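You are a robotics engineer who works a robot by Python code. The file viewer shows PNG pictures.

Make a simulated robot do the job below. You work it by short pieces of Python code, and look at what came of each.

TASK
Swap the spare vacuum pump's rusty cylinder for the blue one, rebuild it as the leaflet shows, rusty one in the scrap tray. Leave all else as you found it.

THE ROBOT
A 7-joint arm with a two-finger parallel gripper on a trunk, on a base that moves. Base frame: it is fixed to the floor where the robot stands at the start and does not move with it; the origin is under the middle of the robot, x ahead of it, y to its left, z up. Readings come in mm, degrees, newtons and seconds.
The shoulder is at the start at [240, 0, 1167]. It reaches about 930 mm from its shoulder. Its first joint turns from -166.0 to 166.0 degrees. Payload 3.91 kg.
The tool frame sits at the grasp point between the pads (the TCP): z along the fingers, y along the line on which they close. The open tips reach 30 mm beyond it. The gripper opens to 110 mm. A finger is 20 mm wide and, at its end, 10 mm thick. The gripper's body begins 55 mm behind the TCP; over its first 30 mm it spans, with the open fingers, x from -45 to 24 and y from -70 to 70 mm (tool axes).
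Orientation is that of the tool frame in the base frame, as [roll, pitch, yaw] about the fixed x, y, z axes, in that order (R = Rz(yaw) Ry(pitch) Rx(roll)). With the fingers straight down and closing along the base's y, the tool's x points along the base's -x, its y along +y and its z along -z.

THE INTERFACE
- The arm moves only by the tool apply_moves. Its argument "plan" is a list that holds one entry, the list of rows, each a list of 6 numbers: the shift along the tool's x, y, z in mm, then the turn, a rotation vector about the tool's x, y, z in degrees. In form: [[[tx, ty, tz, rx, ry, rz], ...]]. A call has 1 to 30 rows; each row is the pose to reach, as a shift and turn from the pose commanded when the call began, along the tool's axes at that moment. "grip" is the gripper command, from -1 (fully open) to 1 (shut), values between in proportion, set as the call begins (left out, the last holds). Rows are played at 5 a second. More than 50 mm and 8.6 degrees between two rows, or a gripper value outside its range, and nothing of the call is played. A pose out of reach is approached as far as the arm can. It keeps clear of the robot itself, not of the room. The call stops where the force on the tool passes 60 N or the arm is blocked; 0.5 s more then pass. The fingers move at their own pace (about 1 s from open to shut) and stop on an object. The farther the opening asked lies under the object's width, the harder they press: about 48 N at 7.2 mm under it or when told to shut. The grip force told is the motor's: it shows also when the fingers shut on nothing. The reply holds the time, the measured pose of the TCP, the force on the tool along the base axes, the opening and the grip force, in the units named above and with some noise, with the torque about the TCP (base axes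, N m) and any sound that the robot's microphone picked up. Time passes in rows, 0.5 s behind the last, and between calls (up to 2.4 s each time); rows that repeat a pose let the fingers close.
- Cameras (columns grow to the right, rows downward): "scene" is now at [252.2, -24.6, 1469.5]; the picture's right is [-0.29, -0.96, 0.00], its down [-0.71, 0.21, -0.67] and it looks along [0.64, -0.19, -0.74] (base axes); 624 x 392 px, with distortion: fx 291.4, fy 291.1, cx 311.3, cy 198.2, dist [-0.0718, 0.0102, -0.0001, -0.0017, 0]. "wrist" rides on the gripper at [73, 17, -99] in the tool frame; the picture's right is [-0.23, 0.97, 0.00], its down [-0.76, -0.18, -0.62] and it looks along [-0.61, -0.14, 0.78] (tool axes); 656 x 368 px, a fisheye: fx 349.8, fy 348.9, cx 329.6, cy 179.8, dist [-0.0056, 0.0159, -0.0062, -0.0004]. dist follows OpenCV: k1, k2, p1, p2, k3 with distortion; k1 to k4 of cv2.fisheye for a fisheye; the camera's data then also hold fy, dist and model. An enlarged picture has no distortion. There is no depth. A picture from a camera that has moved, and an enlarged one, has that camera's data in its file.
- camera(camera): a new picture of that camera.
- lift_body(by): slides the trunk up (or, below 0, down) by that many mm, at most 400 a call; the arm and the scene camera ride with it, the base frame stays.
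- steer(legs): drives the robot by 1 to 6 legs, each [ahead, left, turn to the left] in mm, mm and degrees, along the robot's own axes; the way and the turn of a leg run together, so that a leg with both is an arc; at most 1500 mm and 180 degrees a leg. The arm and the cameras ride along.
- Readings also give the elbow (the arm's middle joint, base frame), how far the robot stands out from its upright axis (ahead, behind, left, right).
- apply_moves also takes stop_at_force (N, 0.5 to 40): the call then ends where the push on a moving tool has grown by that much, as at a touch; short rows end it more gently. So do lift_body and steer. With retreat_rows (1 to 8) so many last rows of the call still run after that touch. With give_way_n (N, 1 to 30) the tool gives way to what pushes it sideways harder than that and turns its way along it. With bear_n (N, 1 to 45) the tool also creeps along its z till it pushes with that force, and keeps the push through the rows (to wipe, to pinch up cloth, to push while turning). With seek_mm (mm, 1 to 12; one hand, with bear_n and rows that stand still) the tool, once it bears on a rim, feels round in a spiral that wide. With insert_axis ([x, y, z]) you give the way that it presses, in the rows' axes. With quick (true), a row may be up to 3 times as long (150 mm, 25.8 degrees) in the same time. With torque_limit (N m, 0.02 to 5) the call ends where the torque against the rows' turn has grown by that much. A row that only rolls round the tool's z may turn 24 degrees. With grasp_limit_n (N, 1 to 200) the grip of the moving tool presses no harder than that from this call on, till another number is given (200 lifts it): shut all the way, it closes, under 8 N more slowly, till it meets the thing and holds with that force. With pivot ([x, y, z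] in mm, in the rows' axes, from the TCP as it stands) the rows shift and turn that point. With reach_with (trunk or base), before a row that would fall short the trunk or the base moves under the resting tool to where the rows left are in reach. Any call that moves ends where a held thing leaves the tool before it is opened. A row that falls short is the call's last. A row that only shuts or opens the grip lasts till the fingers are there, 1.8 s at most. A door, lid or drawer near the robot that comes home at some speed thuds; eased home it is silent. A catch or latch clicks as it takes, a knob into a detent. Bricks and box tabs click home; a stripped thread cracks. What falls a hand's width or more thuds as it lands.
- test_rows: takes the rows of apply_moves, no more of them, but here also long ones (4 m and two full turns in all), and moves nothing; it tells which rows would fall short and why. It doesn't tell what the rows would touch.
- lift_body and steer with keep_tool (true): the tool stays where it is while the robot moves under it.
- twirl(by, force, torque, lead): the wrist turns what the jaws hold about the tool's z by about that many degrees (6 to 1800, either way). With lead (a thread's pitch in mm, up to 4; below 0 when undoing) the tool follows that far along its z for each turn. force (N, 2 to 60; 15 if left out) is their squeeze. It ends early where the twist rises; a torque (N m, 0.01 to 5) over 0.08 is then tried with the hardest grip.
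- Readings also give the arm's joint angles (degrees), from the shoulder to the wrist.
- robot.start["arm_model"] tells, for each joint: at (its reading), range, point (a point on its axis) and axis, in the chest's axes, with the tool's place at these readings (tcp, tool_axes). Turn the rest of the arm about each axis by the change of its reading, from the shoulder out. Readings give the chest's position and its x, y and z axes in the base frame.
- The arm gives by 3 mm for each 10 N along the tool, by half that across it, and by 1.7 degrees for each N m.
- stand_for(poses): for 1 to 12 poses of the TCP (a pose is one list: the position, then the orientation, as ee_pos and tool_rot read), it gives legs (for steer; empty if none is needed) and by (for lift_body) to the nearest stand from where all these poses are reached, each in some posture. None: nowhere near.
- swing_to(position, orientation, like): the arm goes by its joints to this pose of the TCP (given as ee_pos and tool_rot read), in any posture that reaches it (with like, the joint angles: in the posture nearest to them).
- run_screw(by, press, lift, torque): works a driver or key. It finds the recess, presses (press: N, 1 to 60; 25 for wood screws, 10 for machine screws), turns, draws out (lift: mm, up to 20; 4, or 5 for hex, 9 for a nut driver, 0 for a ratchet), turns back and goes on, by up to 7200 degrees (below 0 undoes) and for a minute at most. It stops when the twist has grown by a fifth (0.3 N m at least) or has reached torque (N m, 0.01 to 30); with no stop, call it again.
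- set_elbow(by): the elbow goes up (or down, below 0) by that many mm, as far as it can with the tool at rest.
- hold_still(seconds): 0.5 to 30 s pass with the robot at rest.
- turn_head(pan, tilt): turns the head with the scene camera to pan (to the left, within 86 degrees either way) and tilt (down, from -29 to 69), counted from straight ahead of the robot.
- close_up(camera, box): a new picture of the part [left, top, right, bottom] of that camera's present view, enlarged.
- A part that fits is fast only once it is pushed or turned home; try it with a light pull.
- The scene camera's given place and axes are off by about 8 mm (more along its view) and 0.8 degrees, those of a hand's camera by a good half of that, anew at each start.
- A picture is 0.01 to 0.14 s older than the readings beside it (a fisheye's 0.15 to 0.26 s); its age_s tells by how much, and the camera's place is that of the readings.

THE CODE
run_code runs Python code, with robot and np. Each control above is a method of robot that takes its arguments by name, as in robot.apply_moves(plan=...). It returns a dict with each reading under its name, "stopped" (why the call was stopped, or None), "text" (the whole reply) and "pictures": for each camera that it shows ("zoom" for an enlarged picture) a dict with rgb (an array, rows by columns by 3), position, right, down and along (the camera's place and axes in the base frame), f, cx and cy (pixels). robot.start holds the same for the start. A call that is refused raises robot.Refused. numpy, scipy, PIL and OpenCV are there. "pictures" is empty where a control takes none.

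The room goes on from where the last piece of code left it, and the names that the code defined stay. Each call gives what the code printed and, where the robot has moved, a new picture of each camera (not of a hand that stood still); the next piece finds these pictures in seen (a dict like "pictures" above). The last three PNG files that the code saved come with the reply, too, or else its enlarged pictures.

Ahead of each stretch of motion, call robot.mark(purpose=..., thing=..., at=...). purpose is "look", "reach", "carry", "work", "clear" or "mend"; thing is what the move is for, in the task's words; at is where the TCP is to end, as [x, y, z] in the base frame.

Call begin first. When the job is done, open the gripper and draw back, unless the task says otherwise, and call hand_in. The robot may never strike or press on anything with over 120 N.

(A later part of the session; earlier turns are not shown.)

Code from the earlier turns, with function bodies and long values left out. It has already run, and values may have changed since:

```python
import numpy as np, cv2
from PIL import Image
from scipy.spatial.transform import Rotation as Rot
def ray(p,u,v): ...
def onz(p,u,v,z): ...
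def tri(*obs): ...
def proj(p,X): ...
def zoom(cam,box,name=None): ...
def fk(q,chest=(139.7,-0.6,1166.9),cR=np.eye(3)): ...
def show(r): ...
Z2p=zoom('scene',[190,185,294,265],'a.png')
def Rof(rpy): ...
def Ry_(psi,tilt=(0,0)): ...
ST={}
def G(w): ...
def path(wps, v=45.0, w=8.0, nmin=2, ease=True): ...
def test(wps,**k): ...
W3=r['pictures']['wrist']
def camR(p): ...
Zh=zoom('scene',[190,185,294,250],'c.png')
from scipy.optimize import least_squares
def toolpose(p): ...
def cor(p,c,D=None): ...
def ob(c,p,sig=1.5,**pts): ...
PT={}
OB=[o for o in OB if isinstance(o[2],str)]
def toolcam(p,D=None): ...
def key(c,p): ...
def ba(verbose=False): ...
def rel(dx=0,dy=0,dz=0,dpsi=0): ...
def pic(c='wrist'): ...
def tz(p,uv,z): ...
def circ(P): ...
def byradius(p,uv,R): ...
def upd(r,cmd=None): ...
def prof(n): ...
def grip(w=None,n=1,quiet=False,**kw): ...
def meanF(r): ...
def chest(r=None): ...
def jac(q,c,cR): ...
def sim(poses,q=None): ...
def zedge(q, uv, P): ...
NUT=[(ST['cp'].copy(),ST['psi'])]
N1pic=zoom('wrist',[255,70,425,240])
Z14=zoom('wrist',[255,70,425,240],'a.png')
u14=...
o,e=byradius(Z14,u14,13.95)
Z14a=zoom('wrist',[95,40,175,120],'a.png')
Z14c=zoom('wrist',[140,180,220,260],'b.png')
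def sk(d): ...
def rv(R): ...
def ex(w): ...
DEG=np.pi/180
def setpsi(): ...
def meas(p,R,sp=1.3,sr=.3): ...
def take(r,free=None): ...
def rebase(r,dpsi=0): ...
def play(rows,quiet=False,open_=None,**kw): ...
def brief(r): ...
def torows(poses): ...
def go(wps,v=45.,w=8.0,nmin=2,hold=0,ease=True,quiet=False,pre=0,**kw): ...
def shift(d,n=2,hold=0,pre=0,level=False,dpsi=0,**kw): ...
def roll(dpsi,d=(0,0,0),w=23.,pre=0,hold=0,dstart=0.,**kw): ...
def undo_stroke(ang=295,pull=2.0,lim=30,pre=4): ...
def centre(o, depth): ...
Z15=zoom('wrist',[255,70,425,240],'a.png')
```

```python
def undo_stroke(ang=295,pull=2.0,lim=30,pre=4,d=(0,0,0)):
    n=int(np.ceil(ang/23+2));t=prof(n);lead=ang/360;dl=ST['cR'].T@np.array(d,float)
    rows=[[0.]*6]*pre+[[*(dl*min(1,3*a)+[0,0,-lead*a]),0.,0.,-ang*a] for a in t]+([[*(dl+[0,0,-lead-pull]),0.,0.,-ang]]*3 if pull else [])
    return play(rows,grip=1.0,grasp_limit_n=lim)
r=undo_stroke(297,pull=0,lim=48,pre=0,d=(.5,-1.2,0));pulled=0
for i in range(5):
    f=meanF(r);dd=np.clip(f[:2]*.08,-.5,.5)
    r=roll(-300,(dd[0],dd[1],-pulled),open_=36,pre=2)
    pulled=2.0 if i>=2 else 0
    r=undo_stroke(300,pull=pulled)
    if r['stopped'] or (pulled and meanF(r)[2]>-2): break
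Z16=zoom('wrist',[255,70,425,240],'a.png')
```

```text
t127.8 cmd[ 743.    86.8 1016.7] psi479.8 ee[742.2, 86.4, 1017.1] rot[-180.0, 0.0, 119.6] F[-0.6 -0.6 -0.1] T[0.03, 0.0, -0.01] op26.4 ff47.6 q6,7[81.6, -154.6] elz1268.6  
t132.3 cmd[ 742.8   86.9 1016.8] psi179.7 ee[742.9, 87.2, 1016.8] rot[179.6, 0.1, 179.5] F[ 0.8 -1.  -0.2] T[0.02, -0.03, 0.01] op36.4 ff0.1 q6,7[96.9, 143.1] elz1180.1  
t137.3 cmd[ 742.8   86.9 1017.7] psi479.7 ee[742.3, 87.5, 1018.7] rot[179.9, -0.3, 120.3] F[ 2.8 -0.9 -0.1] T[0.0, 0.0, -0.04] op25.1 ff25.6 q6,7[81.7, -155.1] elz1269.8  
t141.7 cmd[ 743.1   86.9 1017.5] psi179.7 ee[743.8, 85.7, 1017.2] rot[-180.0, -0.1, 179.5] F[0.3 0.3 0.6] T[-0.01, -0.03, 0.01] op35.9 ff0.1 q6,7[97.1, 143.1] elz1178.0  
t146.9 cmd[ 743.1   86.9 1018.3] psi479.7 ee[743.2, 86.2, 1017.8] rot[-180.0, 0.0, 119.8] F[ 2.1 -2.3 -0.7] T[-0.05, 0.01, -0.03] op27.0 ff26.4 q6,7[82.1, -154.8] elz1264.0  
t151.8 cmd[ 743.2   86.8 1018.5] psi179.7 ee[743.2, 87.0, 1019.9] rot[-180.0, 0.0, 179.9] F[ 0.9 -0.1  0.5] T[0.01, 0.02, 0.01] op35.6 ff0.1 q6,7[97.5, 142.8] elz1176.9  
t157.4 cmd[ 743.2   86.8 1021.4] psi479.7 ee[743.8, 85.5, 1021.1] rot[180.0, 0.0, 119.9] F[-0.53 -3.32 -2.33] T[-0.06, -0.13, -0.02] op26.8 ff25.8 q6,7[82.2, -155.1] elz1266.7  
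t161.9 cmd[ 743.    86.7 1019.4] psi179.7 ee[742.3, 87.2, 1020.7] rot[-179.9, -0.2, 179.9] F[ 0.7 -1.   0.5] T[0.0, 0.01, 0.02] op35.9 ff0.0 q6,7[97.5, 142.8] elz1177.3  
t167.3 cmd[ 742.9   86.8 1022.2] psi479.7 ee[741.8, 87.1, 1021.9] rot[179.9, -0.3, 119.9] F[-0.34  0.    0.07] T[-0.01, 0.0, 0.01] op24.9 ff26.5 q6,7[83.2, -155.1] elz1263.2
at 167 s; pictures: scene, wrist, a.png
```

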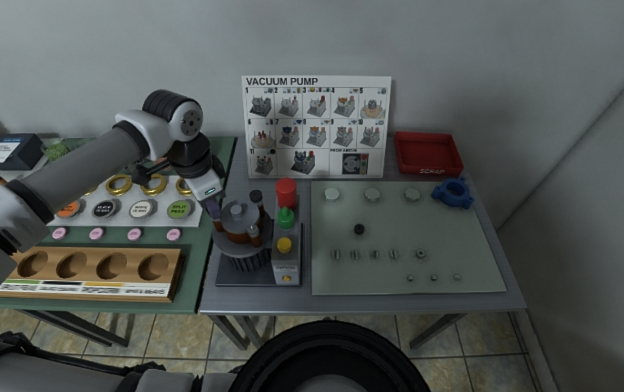

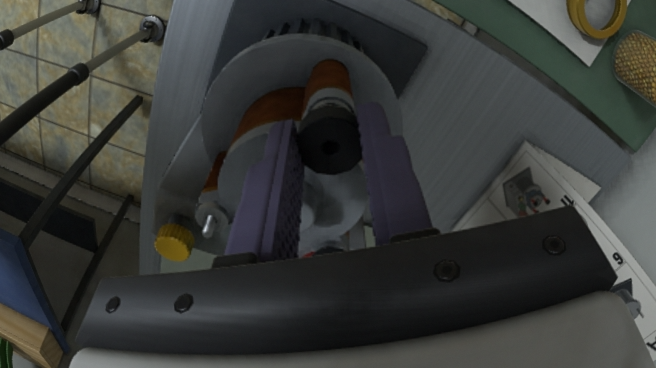

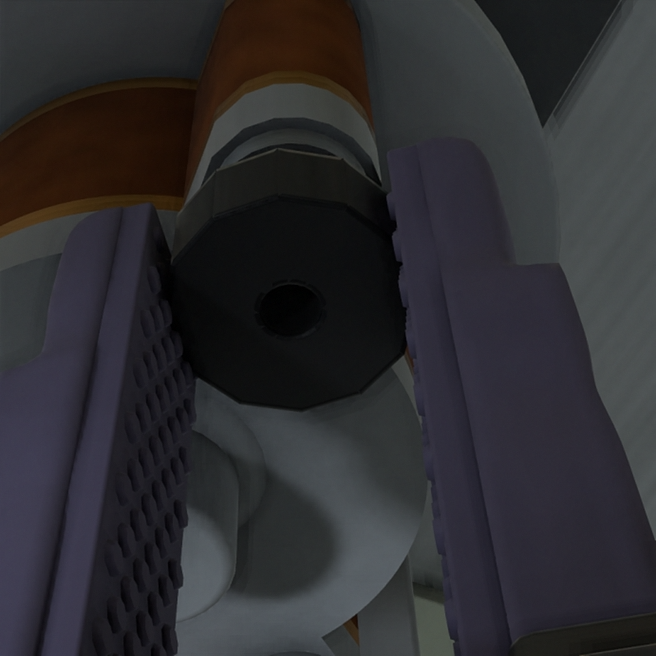

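```python
CB=ST['cp'].copy()
robot.mark(purpose='carry',thing='left thumb nut',at=[757,-315,841])
r=shift((0,0,14),n=3,stop_at_force=8)
if not r['stopped']:
    r=go([rel(0,-3,22,-3),(742,-110,1060,420),(752,-270,980,365),(757,-315,885,340),(757,-315,848,338)])
    r=shift((0,0,-12),n=4,stop_at_force=2.5)
Z17=zoom('wrist',[255,70,425,240],'a.png');print(toolpose(Z17)[0])
```

```text
t169.0 cmd[ 743.    86.8 1036.1] psi479.7 ee[743.4, 87.5, 1036.9] rot[180.0, -0.3, 119.8] F[0.5 0.4 0.4] T[0.04, -0.02, -0.01] op24.9 ff26.8 q6,7[84.2, -154.7] elz1269.3  
t173.7 cmd[ 757.4 -314.7  847.5] psi338.0 ee[757.9, -314.0, 846.0] rot[179.9, -0.2, -21.8] F[-0.1  0.5  0.1] T[0.03, -0.01, -0.02] op24.9 ff25.9 q6,7[75.9, -65.0] elz1142.9  
t174.9 cmd[ 757.3 -314.9  843.2] psi338.0 ee[756.1, -315.0, 844.1] rot[179.7, -0.3, -21.7] F[-0.8 -0.2 -0.3] T[0.02, 0.01, 0.0] op24.9 ff26.6 q6,7[75.6, -65.1] elz1139.1 | STOP: stopped in row 4: the force on the tool changed by as much as was asked; the commanded pos 
[ 756.6  -315.92  842.08]
at 175 s; pictures: scene, wrist, a.png
```

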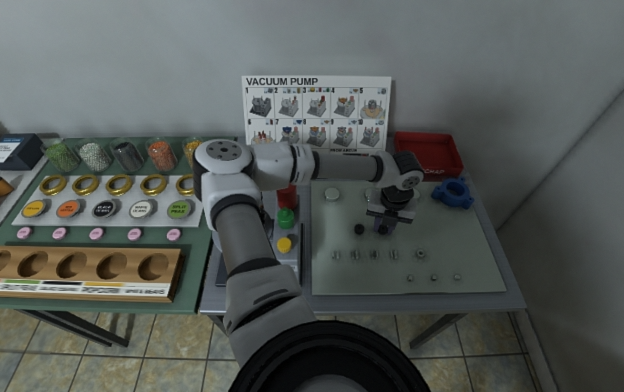

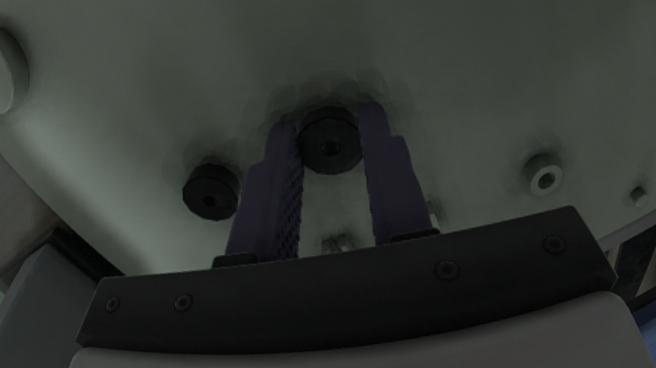

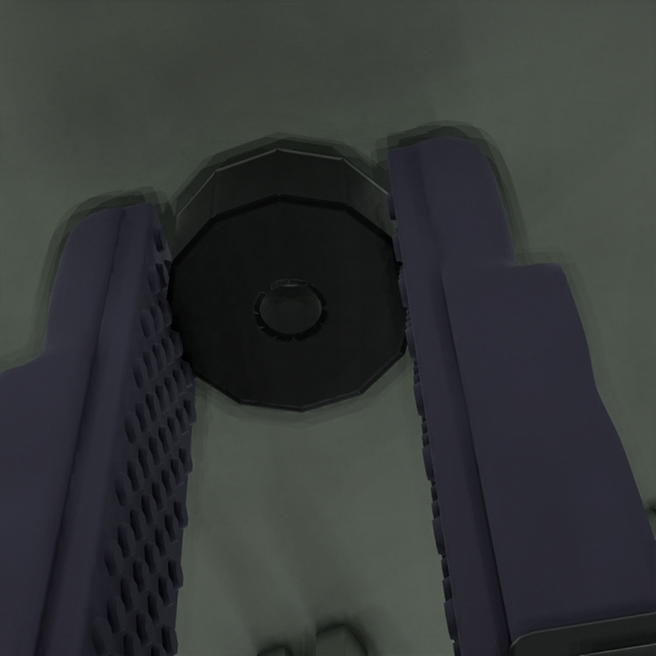

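```python
print(tri((cor(Z2p,'s'),519,38),(cor(W3,'w'),193,173)),tri((cor(Zh,'s'),569,55),(cor(W3,'w'),193,173)))
q=cor(Z2p,'s')
for z in (1000,1005,1010): print(z,circ([onz(q,u,v,z) for u,v in [(466,42),(478,12),(520,0),(560,12),(572,40),(558,68),(520,82),(482,70)]]))
ba()
# finger step
q=toolcam(Z15)
for uv in [(590,246),(644,248),(545,128),(458,137)]:
    o,d=ray(q,*uv);print(uv,o+d*(9.5-o[0])/d[0])
```

```text
(array([ 781.81,  -68.2 , 1005.63]), [0.4, 0.4]) (array([ 781.87,  -68.54, 1004.76]), [0.2, 0.2])
1000 (array([785.8, -67.5]), np.float64(22.111707509624708), np.float64(0.6412029125552567))
1005 (array([782.13, -67.94]), np.float64(21.87870256459806), np.float64(0.6344461548813698))
1010 (array([778.47, -68.37]), np.float64(21.645697619547615), np.float64(0.627689397207317))
code23:28: RuntimeWarning: invalid value encountered in sqrt
  sd=np.sqrt(np.diag(np.linalg.inv(s.jac.T@s.jac)))
cost 19.97172943875964 s [ -7.93  -6.81 -14.27   0.16   0.02  -0.7 ] [2.88 2.52 2.06 0.23 0.23 0.15] w [-0.97 -1.38  0.63  0.    0.2   0.14] [0.34 0.45 0.78 0.15 0.1  0.11]
A [694.47   7.89 996.77] [0.45 0.46 0.95]
B [742.7   87.14 996.43] [0.81 0.56 1.14]
C [770.26  -0.84 997.19] [0.62 0.47 0.92]
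K [736.68  39.34 995.36] [0.92 0.64 1.33]
b1 [ 894.92 -199.45  818.84] [2.12 1.23 2.63]
b2 [ 878.79 -318.41  818.12] [3.62 2.81 4.99]
b3 [ 869.22 -440.55  811.29] [3.39 3.41 4.57]
p1 [ 613.54 -346.54  814.03] [0.92 0.71 1.15]
p2 [ 605.91 -405.61  814.33] [1.01 0.79 1.15]
p3 [ 598.72 -465.06  814.47] [1.1  0.93 1.18]
ring [ 673.35 -394.48  816.47] [0.93 0.77 1.1 ]
sA [ 525.18  638.46 1761.36] [nan nan nan]
(590, 246) [ 9.5  30.2   3.57]
(644, 248) [ 9.5  34.61  1.5 ]
(545, 128) [ 9.5  30.1  28.11]
(458, 137) [ 9.5  21.02 30.25]
at 175 s; pictures: none, as the robot has not moved
```

```python
OB=[o for o in OB if o[2]!='sA'];PT.pop('sA')
robot.mark(purpose='clear',thing='left thumb nut',at=[757,-315,880])
r=shift((0,0,-0.8),n=1,hold=2,open_=39,quiet=True)
NUT.append((ST['cp'].copy(),ST['psi']));N2pic=zoom('wrist',[255,70,425,240])
r=robot.set_elbow(by=55);take(r);brief(r)
robot.mark(purpose='reach',thing='far thumb nut',at=[770,-1,1015.5])
r=go([rel(0,0,45,-3),(757,-260,1005,285),(758,-140,1062,235),(768,-30,1062,180),(770.1,-1,1040,168),(770.1,-1,1015.5,168)],hold=2)
Z18=zoom('wrist',[255,70,425,240],'a.png');print(toolpose(Z18)[0])
r=robot.hold_still(seconds=1.0);take(r);brief(r)
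Z18b=zoom('wrist',[255,70,425,240],'b.png');print(toolpose(Z18b)[0])
```

```text
t176.8 cmd[ 757.1 -315.1  843.1] psi338.0 ee[756.2, -315.2, 844.6] rot[179.8, -0.3, -21.7] F[-0.4  1.1  0.4] T[-0.01, -0.01, -0.02] op38.9 ff0.0 q6,7[67.0, -65.9] elz1187.7  
t182.2 cmd[ 770.1   -1.1 1015.5] psi168.0 ee[769.9, -1.5, 1015.4] rot[179.8, -0.1, 168.0] F[ 0.2  -0.08 -0.52] T[0.0, 0.02, -0.01] op38.9 ff0.1 q6,7[95.5, 142.1] elz1185.4  
[ 769.89   -1.44 1015.32]
t183.2 cmd[ 770.1   -1.1 1015.6] psi168.0 ee[769.8, -1.5, 1015.7] rot[179.8, -0.1, 168.0] F[ 0.12 -0.19 -0.07] T[-0.01, 0.0, -0.04] op38.9 ff0.1 q6,7[95.6, 142.0] elz1185.4  
[ 769.93   -1.45 1015.52]
at 183 s; pictures: scene, wrist, a.png, b.png
```

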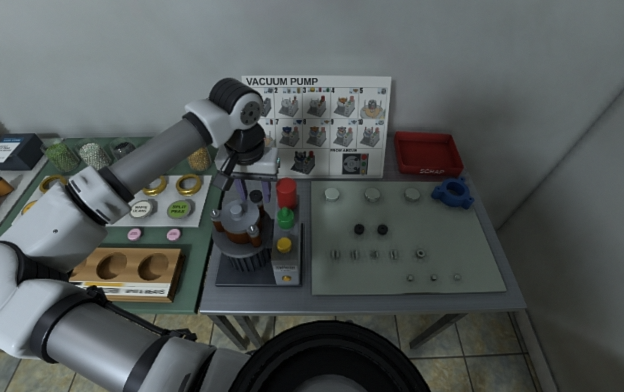

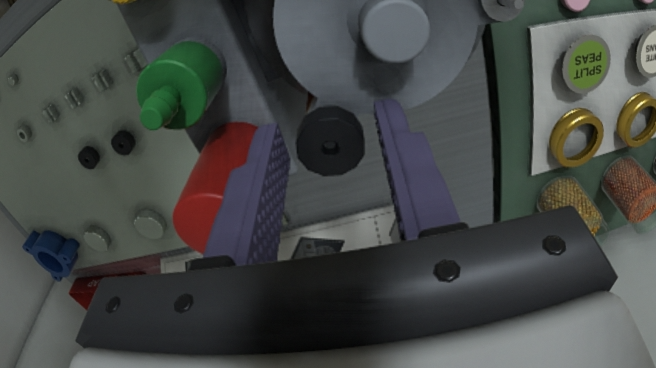

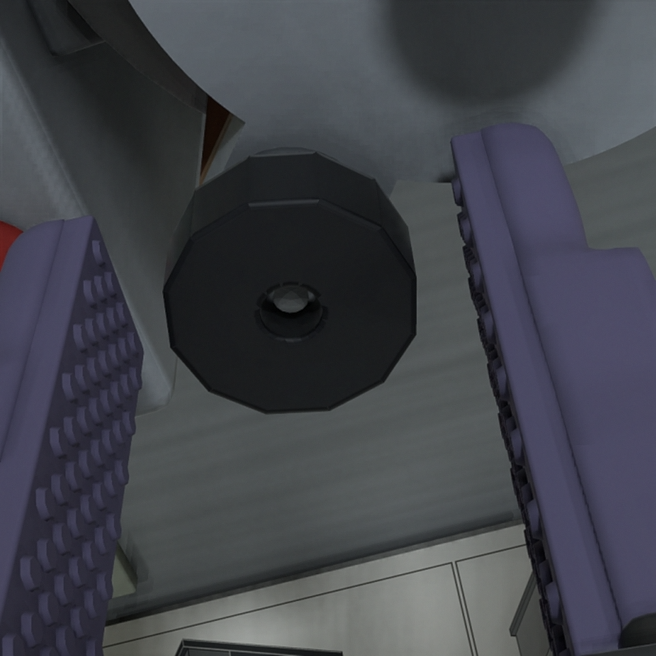

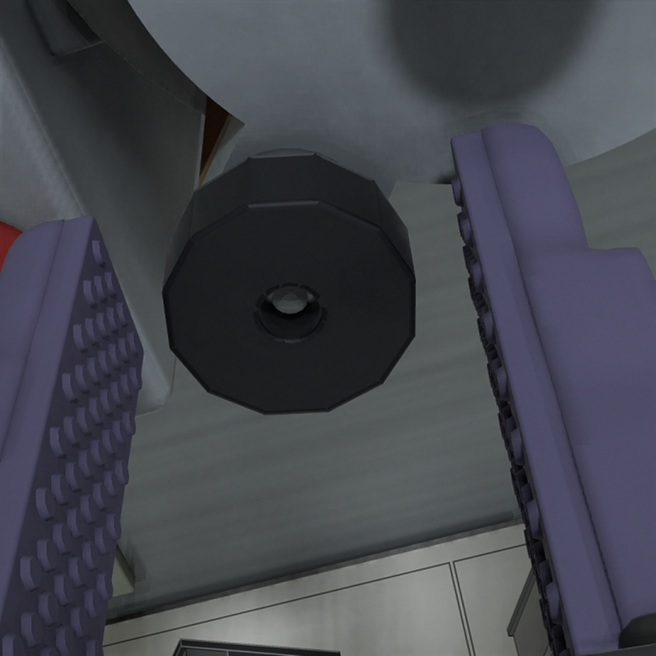

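```python
ob('w',Z18b,C=(290,312))
robot.mark(purpose='work',thing='far thumb nut',at=[770,-1,1021])
r=undo_stroke(300,pull=0,lim=48,pre=5);pulled=0
for i in range(6):
    f=meanF(r);dd=np.clip(f[:2]*.05,-.4,.4)
    r=roll(-300,(dd[0],dd[1],-pulled),open_=36,pre=2,quiet=True)
    pulled=2.5 if i>=3 else 0
    r=undo_stroke(300,pull=pulled)
    if r['stopped'] or (pulled and meanF(r)[2]>-1.5): break
Z19=zoom('wrist',[255,70,425,240],'a.png')
```

```text
t188.3 cmd[ 770.1   -1.1 1016.4] psi468.0 ee[769.5, -1.1, 1016.0] rot[179.9, 0.0, 108.3] F[-0.4 -0.6  0.9] T[-0.03, -0.19, -0.02] op26.6 ff47.8 q6,7[77.6, -155.0] elz1289.9  
t197.3 cmd[ 770.1   -1.2 1017.5] psi468.0 ee[771.0, -2.8, 1017.7] rot[-179.7, 0.3, 108.1] F[-0.3 -0.1  3.1] T[-0.05, -0.12, -0.04] op26.4 ff26.1 q6,7[78.1, -154.6] elz1288.5  
t206.7 cmd[ 770.2   -1.1 1018.2] psi468.0 ee[771.0, -1.3, 1018.5] rot[-179.9, 0.0, 108.3] F[ 3.3 -0.3 -0.7] T[-0.01, 0.0, -0.01] op25.2 ff27.0 q6,7[78.3, -154.9] elz1286.6  
t215.9 cmd[ 770.3   -1.1 1019. ] psi468.0 ee[769.6, -1.9, 1019.9] rot[-179.9, 0.0, 107.9] F[ 0.1 -3.4 -1.2] T[-0.07, 0.0, -0.05] op26.4 ff26.4 q6,7[78.6, -154.5] elz1283.4  
t225.8 cmd[ 770.3   -1.3 1022.3] psi468.0 ee[770.6, -1.5, 1023.9] rot[-180.0, -0.2, 107.9] F[-0.21 -0.2   0.21] T[-0.01, -0.03, -0.02] op26.5 ff26.6 q6,7[79.3, -154.8] elz1286.4
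at 226 s; pictures: scene, wrist, a.png
```

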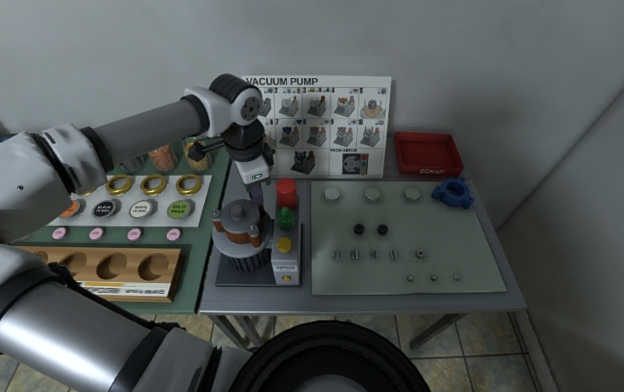

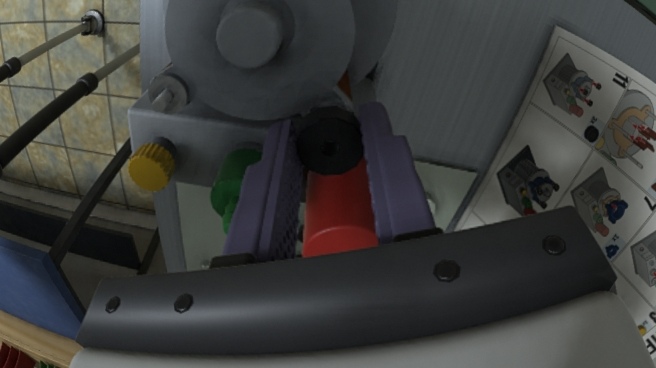

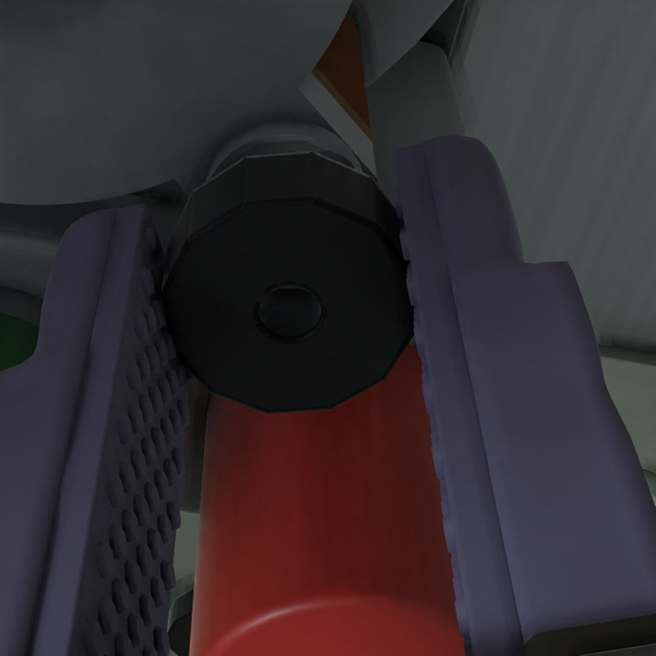

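```python
CC=ST['cp'].copy()
robot.mark(purpose='carry',thing='far thumb nut',at=[749,-380,841])
r=shift((0,0,14),n=3,stop_at_force=8)
if not r['stopped']:
    r=go([rel(0,-2,26,-3),(765,-140,1065,425),(752,-320,980,375),(749,-380,885,352),(749,-380,847,350)])
    r=shift((0,0,-12),n=4,stop_at_force=2.5)
Z20=zoom('wrist',[255,70,425,240],'a.png');print(toolpose(Z20)[0],r['elbow'])
q=cor(Z14a,'w')
wu=[(167,267),(185,222),(250,200),(330,216),(410,275),(455,355),(455,420),(420,458),(365,470),(290,455),(187,350)]
for z in (976,978,980,982): print(z,circ([onz(q,u,v,z) for u,v in wu]),circ([onz(q,u,v,z) for u,v in [(250,193),(300,185),(370,205),(440,260),(480,335),(485,380)]]))
```

```text
t227.0 cmd[ 770.3   -1.4 1036.3] psi468.0 ee[770.4, -2.7, 1037.9] rot[-180.0, -0.2, 107.9] F[-0.2 -0.1  0. ] T[0.01, 0.02, 0.05] op26.5 ff27.3 q6,7[80.4, -154.2] elz1292.0  
t230.9 cmd[ 749.1 -380.1  846.8] psi350.0 ee[750.0, -381.7, 846.0] rot[-179.9, -0.3, -9.7] F[ 1.  -0.1 -0.9] T[0.0, 0.02, 0.02] op26.3 ff29.0 q6,7[73.7, -81.0] elz1156.9  
t232.2 cmd[ 749.1 -380.2  841.5] psi350.0 ee[748.5, -382.4, 841.7] rot[-179.9, -0.2, -9.7] F[-0.3 -1.1  0.5] T[0.01, -0.02, 0.01] op26.3 ff29.0 q6,7[73.4, -81.1] elz1154.1 | STOP: stopped in row 4: the force on the tool changed by as much as was asked; the commanded pos 
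[ 748.67 -380.52  841.45] [716.5, -36.6, 1154.1]
976 (array([696.59,   4.66]), np.float64(10.391211769148555), np.float64(0.16886351829855567)) (array([695.76,   7.97]), np.float64(9.838689005661365), np.float64(0.05514370943656272))
978 (array([696.19,   6.13]), np.float64(10.235703791429339), np.float64(0.16633641897406995)) (array([695.37,   9.4 ]), np.float64(9.691449716837875), np.float64(0.05431846528525323))
980 (array([695.79,   7.61]), np.float64(10.08019581372531), np.float64(0.16380931964932713)) (array([694.98,  10.83]), np.float64(9.544210427996948), np.float64(0.053493221134026415))
982 (array([695.39,   9.09]), np.float64(9.924687835996513), np.float64(0.16128222032494907)) (array([694.59,  12.26]), np.float64(9.396971139225977), np.float64(0.05266797698241797))
at 232 s; pictures: scene, wrist, a.png
```

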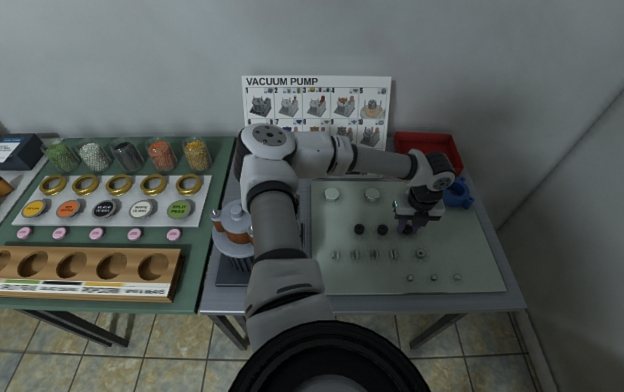

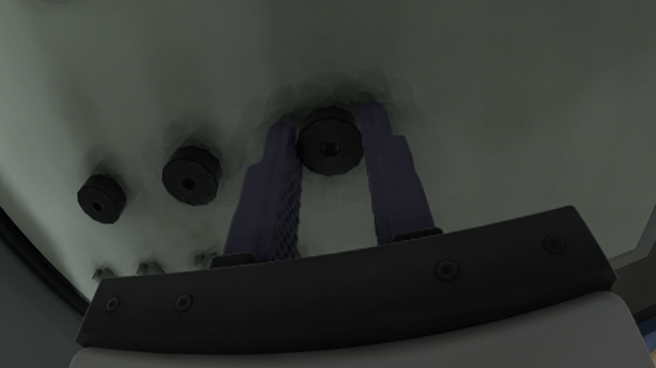

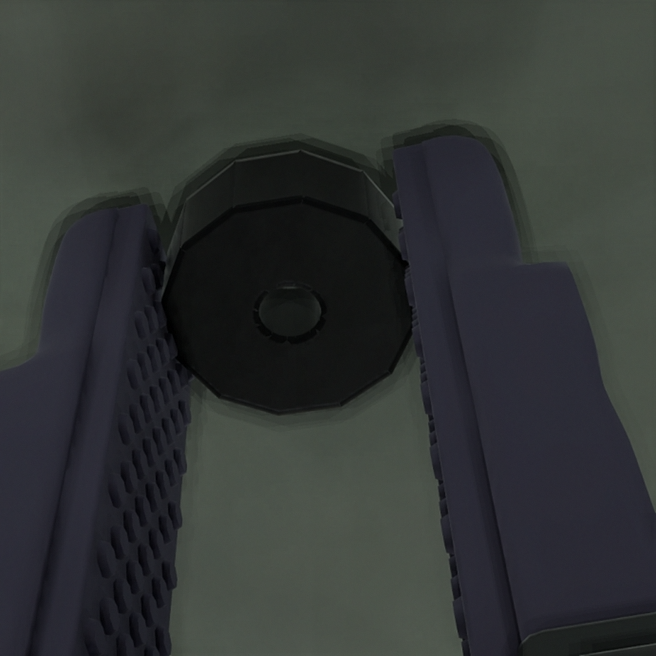

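```python
robot.mark(purpose='clear',thing='far thumb nut',at=[749,-380,880])
r=shift((0,0,-0.6),n=1,hold=2,open_=39,quiet=True)
NUT.append((ST['cp'].copy(),ST['psi']));N3pic=zoom('wrist',[255,70,425,240])
robot.mark(purpose='reach',thing='near washer',at=[694.5,7.7,1007])
r=go([rel(0,0,40,0)],ease=False,quiet=True)
r=go([(735,-300,990,330),(705,-140,1055,312),(695,-15,1050,304),(694.5,7.7,1032,303),(694.5,7.7,1013,303)],hold=2,open_=30)
Z21=zoom('wrist',[275,80,385,190],'a.png');print(toolpose(Z21)[0]);Z21s=zoom('scene',[205,195,285,255],'b.png')
```

```text
t237.4 cmd[ 694.5    7.6 1013.1] psi303.0 ee[694.2, 7.0, 1013.5] rot[180.0, -0.1, -57.0] F[ 0.46  0.27 -0.04] T[-0.01, 0.01, -0.01] op29.8 ff0.1 q6,7[92.8, 4.2] elz1197.4  
[ 694.01    6.91 1012.92]
at 237 s; pictures: scene, wrist, a.png, b.png
```

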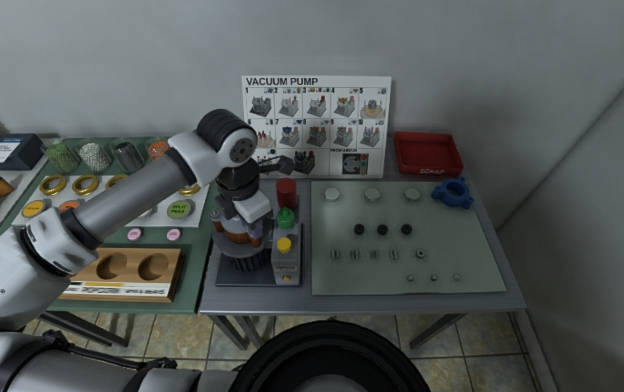

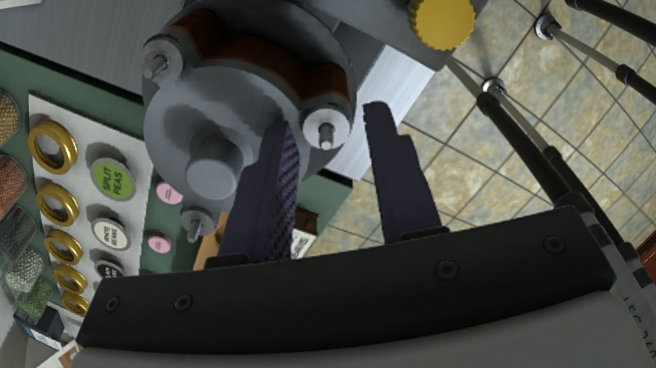

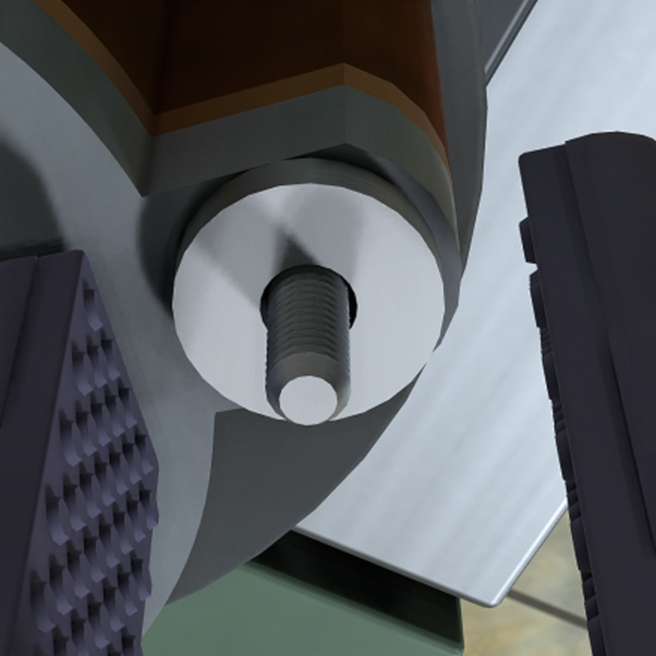

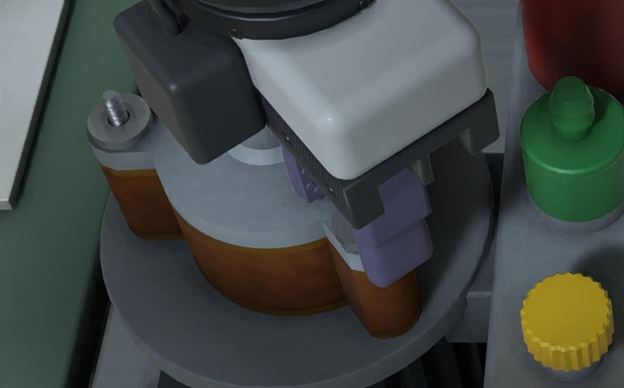

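```python
from scipy.ndimage import map_coordinates, gaussian_filter
def edges(p,P3,N3,span=6,sig=1.2,pol=0):
    # P3 points (tool frame), N3 outward directions: the strongest edge across each
    q=toolcam(p);uv=proj(q,P3);n=proj(q,P3+N3*.1)-uv
    t=np.gradient(uv,axis=0);t/=np.linalg.norm(t,axis=1)[:,None]+1e-9;m=np.c_[t[:,1],-t[:,0]];m*=np.sign((m*n).sum(1))[:,None]
    im=gaussian_filter(p['rgb'].astype(float),(sig,sig,0));s=np.arange(-span,span+.01,.25);out=[];st=[]
    for a,b in zip(uv,m):
        L=a+s[:,None]*b
        if L.min()<1 or L[:,0].max()>im.shape[1]-2 or L[:,1].max()>im.shape[0]-2: out.append([np.nan]*2);st.append(0);continue
        g=np.gradient(np.stack([map_coordinates(im[...,c],[L[:,1],L[:,0]],order=1) for c in range(3)],1),axis=0)*4
        g=np.linalg.norm(g,axis=1) if pol==0 else pol*g.sum(1)/1.7
        i=np.argmax(g);out.append(L[i]);st.append(g[i] if 0<i<len(s)-1 else 0)
    return np.array(out),np.array(st)
def fitcirc(p,c,R,free='xyz',arc=(0,360),span=8,name=None,pol=0,thr=1.5,n=90):
    x=np.array([*c,R],float);idx=['xyzr'.index(k) for k in free];a=np.radians(np.linspace(*arc,n));N=np.c_[np.cos(a),np.sin(a),0*a];q=toolcam(p)
    for sp in (span,max(3,span/2),3):
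        E,s=edges(p,x[:3]+x[3]*N,N,sp,pol=pol);E=E[s>thr];D=np.array([ray(q,*e)[1] for e in E]);o=q['position']
        def res(v):
            y=x.copy();y[idx]=v;P=o+D*((y[2]-o[2])/D[:,2])[:,None];return np.linalg.norm(P[:,:2]-y[:2],axis=1)-y[3]
        so=least_squares(res,x[idx],loss='cauchy',f_scale=.08);x[idx]=so.x
    if name:
        im=p['rgb'].copy()
        for u in proj(q,x[:3]+x[3]*N): cv2.circle(im,tuple(int(round(k)) for k in u),1,(255,0,0),-1)
        Image.fromarray(im).save(name)
    return x,round(float(np.median(np.abs(res(so.x)))),3),len(E)
o,e=byradius(Z21,[(173,300),(213,216),(305,183),(400,210),(444,300),(405,388),(215,388)],10);print(o,e)
x,e,n=fitcirc(Z21,o,10,name='a.png');print(x,e,n)
print('bottom',fitcirc(Z21,x[:3]+[0,0,4],10,free='z',arc=(-25,45),span=5))
print('hole',fitcirc(Z21,x[:3],3.5,free='xyr',arc=(-70,100)))
for z in (16,18,19,20,22): print(z,tz(Z21,[(308,400)],z), circ(tz(Z21,[(279,400),(308,376),(337,400),(308,425)],z))[1])
print(tz(Z21,[(347,143),(143,194),(215,411),(415,175),(462,270)],x[2]+4))
```

```text
[ 0.88 -1.34 30.73] 0.08614276169825835
[ 0.57 -1.51 31.22 10.  ] 0.02 89
bottom (array([ 0.57, -1.51, 35.12, 10.  ]), 0.018, 79)
hole (array([ 0.64, -1.49, 31.22,  3.54]), 0.019, 90)
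16 [[ 2.3  -1.07 16.  ]] 1.9459129582328307
18 [[ 1.04 -1.37 18.  ]] 1.980158602806541
19 [[ 0.41 -1.52 19.  ]] 1.9972814250933901
20 [[-0.22 -1.68 20.  ]] 2.0144042473802437
22 [[-1.48 -1.98 22.  ]] 2.048649891953955
[[ 10.78   3.77  35.22]
 [ 10.24 -11.58  35.22]
 [ -9.14 -11.35  35.22]
 [  7.21   8.01  35.22]
 [ -1.22   9.89  35.22]]
at 237 s; pictures: a.png
```

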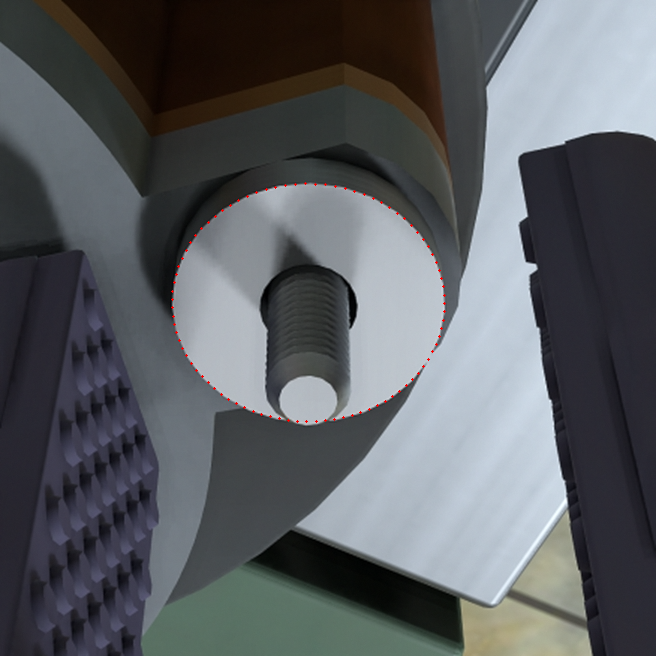

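```python
robot.mark(purpose='reach',thing='near washer',at=[695.5,8.5,1008])
d=ST['cR']@np.array([x[0],x[1],0])
dl=ST['cR'].T@d
r=play([[*dl[:2],1.5],[*dl[:2],3],[*dl[:2],4.5],[*dl[:2],6],[*dl[:2],7.5],[*dl[:2],9]],stop_at_force=2)
Z22=zoom('wrist',[275,80,385,190],'a.png');print(fitcirc(Z22,(0,0,26.5),10,span=20,name='a.png'))
```

```text
Traceback (most recent call last):
  File "code51", line 5, in <module>
    r=play([[*dl[:2],1.5],[*dl[:2],3],[*dl[:2],4.5],[*dl[:2],6],[*dl[:2],7.5],[*dl[:2],9]],stop_at_force=2)
  File "code42", line 27, in play
    r=robot.apply_moves(plan=[rows],**kw);A=np.array(rows);p0,R0=ST['cp'].copy(),ST['cR'].copy();last=A[-1]
Refused: a row must be a list of 6 entries
at 237 s; pictures: none, as the robot has not moved
```

```python
def touch(dxy,dz,f=2.,step=1.5,**kw):
    # sideways by dxy (tool axes) in the first row, then down by dz until touch
    n=int(np.ceil(dz/step));return play([[dxy[0],dxy[1],dz*(i+1)/n,0,0,0] for i in range(n)],stop_at_force=f,**kw)
r=touch(x[:2],9)
Z22=zoom('wrist',[275,80,385,190],'a.png');print(fitcirc(Z22,(0,0,26.5),10,span=20,name='a.png'))
```

```text
t238.9 cmd[ 696.1    8.  1009.4] psi303.0 ee[696.3, 7.6, 1010.7] rot[-179.9, -0.1, -57.0] F[-0.3 -0.3  0. ] T[-0.01, 0.04, 0.0] op29.8 ff0.1 q6,7[92.5, 4.4] elz1193.0 | STOP: stopped in row 5: the force on the tool changed by as much as was asked; the commanded pos 
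(array([-0.42,  1.22, 27.43, 10.  ]), 0.019, 82)
at 239 s; pictures: scene, wrist, a.png
```

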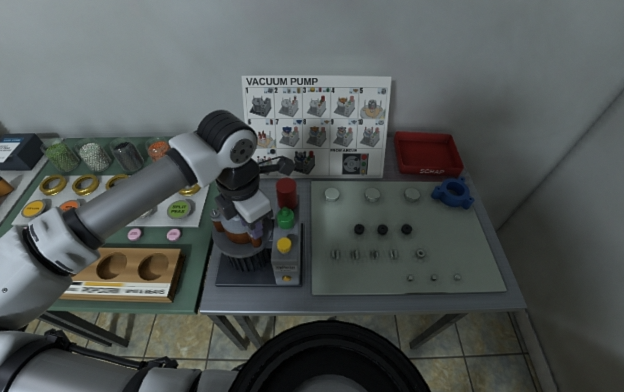

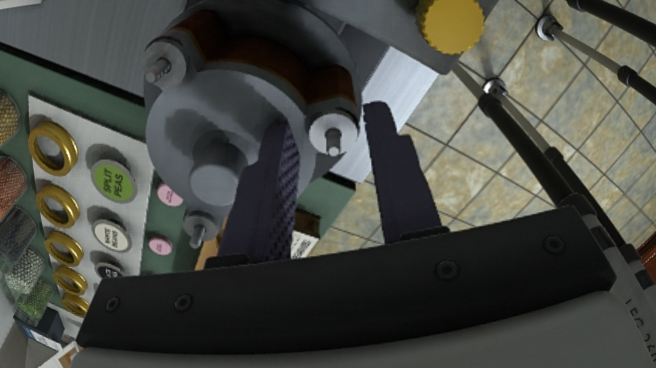

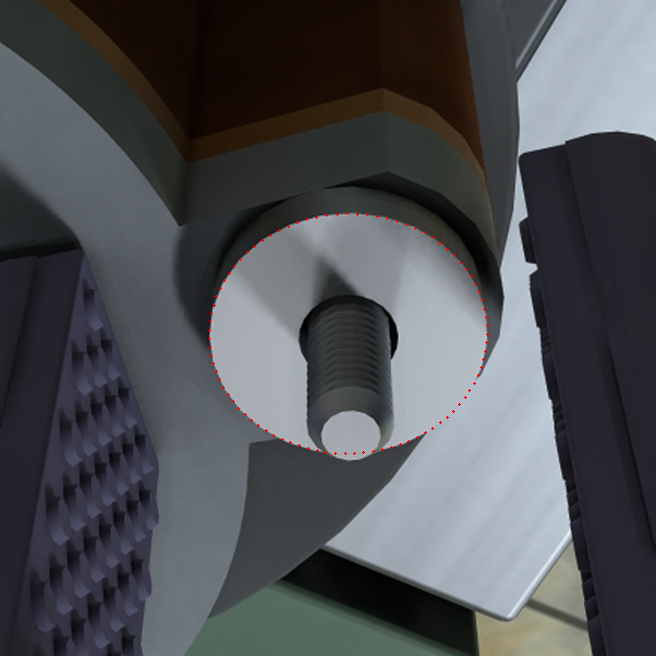

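```python
robot.mark(purpose='carry',thing='near washer',at=[613.5,-346.5,846])
r=play([[-.2,.6,0,0,0,0]]*6,grip=1.0,grasp_limit_n=18)
Z23=zoom('wrist',[275,80,385,190]);print(fitcirc(Z23,(0,0,27.4),10,span=14,name='a.png'))
f=meanF(r)
r=shift((f[0]*.1,f[1]*.1,19),n=4,stop_at_force=6)
Z24=zoom('wrist',[275,80,385,190]);print(fitcirc(Z24,(0,0,27.4),10,span=14,name='b.png'))
```

```text
t241.8 cmd[ 695.2    8.  1009.9] psi303.0 ee[694.4, 10.0, 1010.8] rot[-179.9, -0.1, -57.0] F[ 0.05  0.06 -0.1 ] T[0.0, -0.01, -0.05] op18.1 ff14.4 q6,7[92.6, 4.4] elz1196.3  
(array([-2.35, -0.68, 32.17, 10.  ]), 0.036, 52)
t243.4 cmd[ 695.     7.9 1029.4] psi303.0 ee[694.4, 7.6, 1030.6] rot[-179.9, -0.1, -57.0] F[-0.1  0.6  0.4] T[0.0, 0.0, -0.01] op18.1 ff14.4 q6,7[93.8, 4.4] elz1206.5  
(array([-1.08, -0.44, 30.34, 10.  ]), 0.028, 43)
at 243 s; pictures: scene, wrist, a.png, b.png
```

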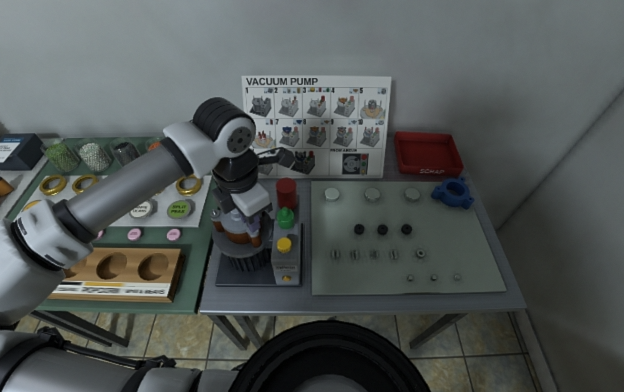

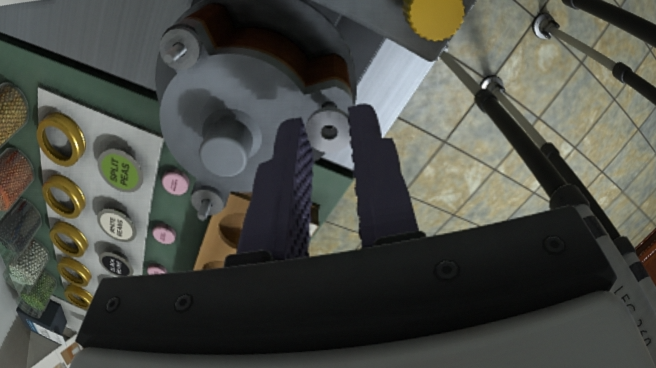

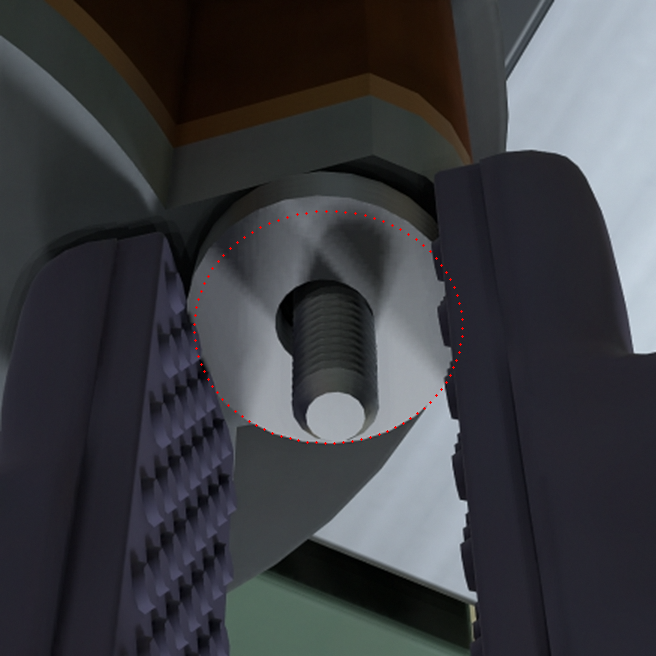

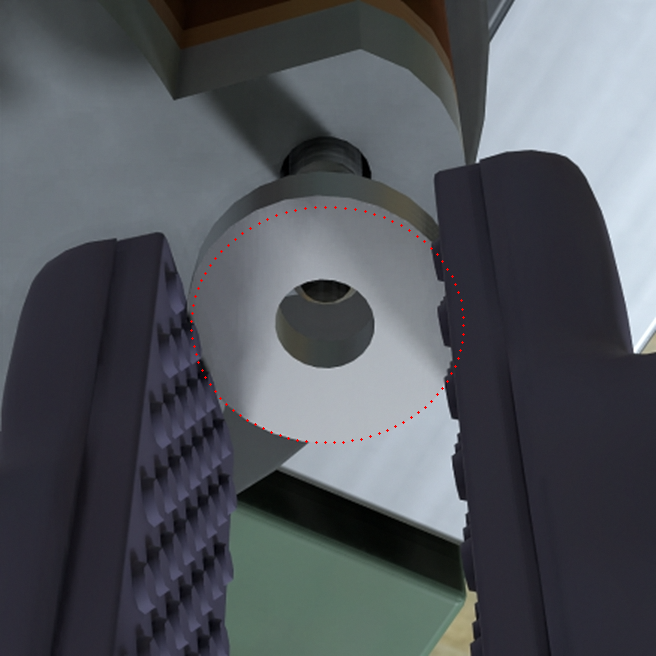

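```python
wo=fitcirc(Z24,(0.8,-0.2,27.4),3.54,free='xy',span=10)[0];print(wo)
def over(P,o,psi,z): # TCP place that brings the thing at o (tool xy) over P
    t=np.array(P[:2])-(Ry_(psi)@[o[0],o[1],0])[:2];return (t[0],t[1],z,psi)
r=go([rel(0,-8,22,1),(680,-160,1052,315),(625,-320,950,328),over(PT['p1'],wo,330,880),over(PT['p1'],wo,330,853)],hold=2)
Z25=zoom('wrist',[275,60,385,170],'a.png');print(toolpose(Z25)[0],r['elbow']);Z25s=zoom('scene',[385,245,465,295],'b.png')
```

```text
[ 1.11 -0.16 27.4   3.54]
t246.5 cmd[ 612.4 -346.2  853.3] psi330.0 ee[611.0, -347.1, 853.8] rot[-179.9, -0.1, -30.1] F[-0.22  0.07 -0.6 ] T[-0.05, 0.01, -0.02] op18.1 ff15.3 q6,7[71.2, -83.4] elz1179.9  
[ 612.93 -346.24  854.39] [714.8, -22.2, 1179.9]
at 247 s; pictures: scene, wrist, a.png, b.png
```

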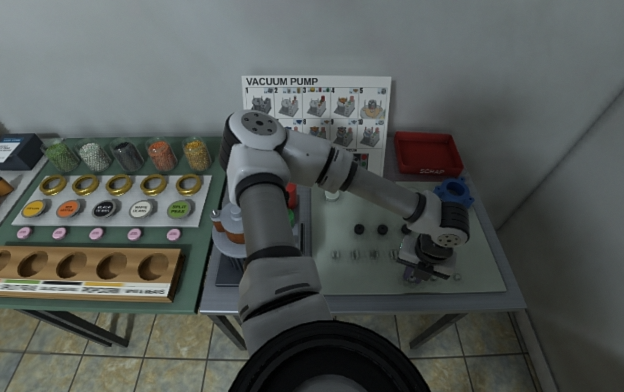

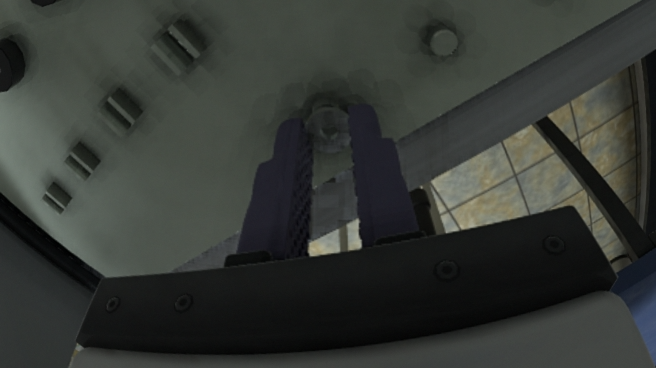

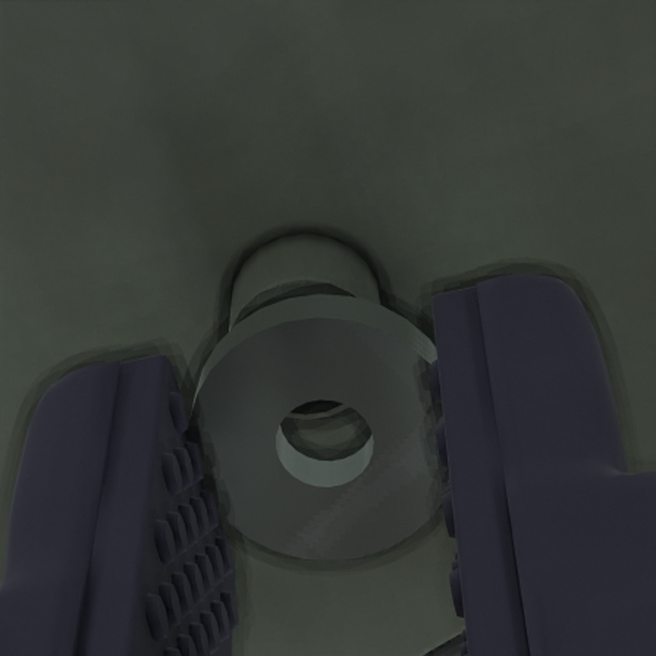

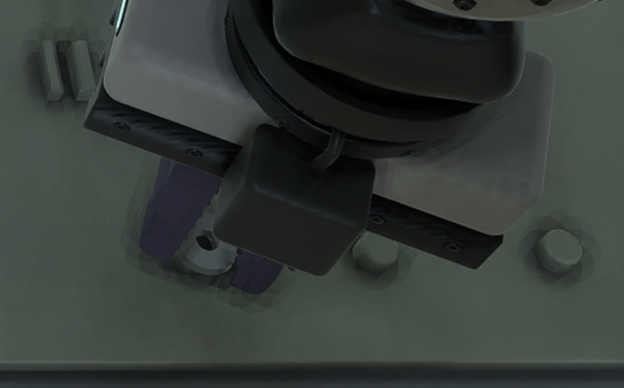

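```python
for z in (48,49.3,51): print(z,circ(tz(Z25,[(232,292),(250,256),(305,234),(360,252),(380,292)],z)), circ(tz(Z25,[(258,295),(310,279),(350,291)],z-9)),tz(Z25,[(325,418)],z-9))
Z25b=zoom('wrist',[405,5,485,85],'a.png')
print(proj(cor(Z25b,'w'),PT['p2']))
```

```text
48 (array([ 2.36, -1.29]), np.float64(6.074105757426666), np.float64(0.06447647274659668)) (array([ 3.01, -1.05]), np.float64(5.857473903937898), np.float64(8.881784197001252e-16)) [[-3.28 -1.09 39.  ]]
49.3 (array([ 1.72, -1.44]), np.float64(6.128322309451681), np.float64(0.06505198001938227)) (array([ 2.33, -1.22]), np.float64(5.913200415759924), np.float64(1.538370149106851e-15)) [[-4.02 -1.26 40.3 ]]
51 (array([ 0.89, -1.65]), np.float64(6.199220877484396), np.float64(0.06580456645302067)) (array([ 1.45, -1.43]), np.float64(5.986073546603993), np.float64(3.4399002279594067e-15)) [[-4.98 -1.47 42.  ]]
[[306.57 385.39]]
at 247 s; pictures: a.png
```

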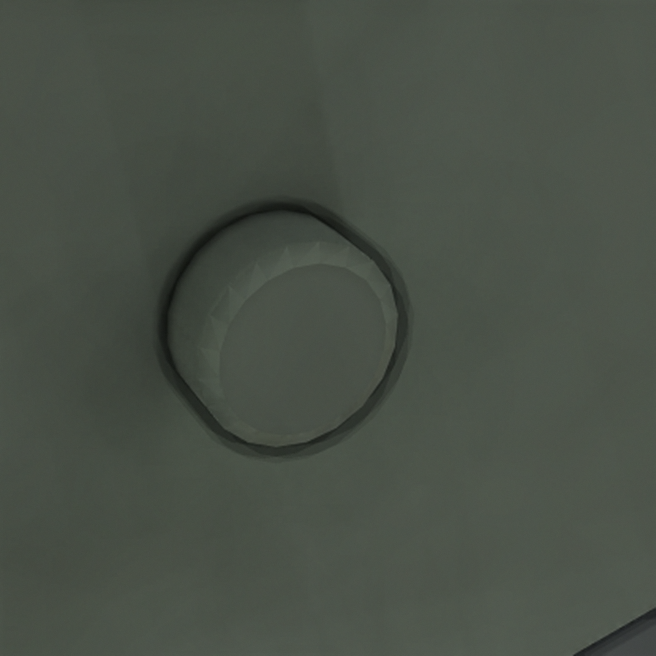

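```python
ob('w',Z25b,sig=4,p2=(305,352))
r=touch((0.9,-1.0),15,step=2.5)
Z26=zoom('wrist',[275,60,385,170],'a.png');print(toolpose(Z26)[0]);Z26b=zoom('wrist',[410,10,490,90],'b.png')
```

```text
t247.8 cmd[ 613.8 -345.8  849. ] psi330.0 ee[613.5, -345.9, 849.6] rot[-179.9, -0.1, -30.1] F[ 0.4  0.3 -1. ] T[-0.02, -0.02, 0.01] op17.9 ff13.9 q6,7[70.9, -82.9] elz1178.2 | STOP: stopped in row 4: the force on the tool changed by as much as was asked; the commanded pos 
[ 614.79 -346.04  848.26]
at 248 s; pictures: scene, wrist, a.png, b.png
```

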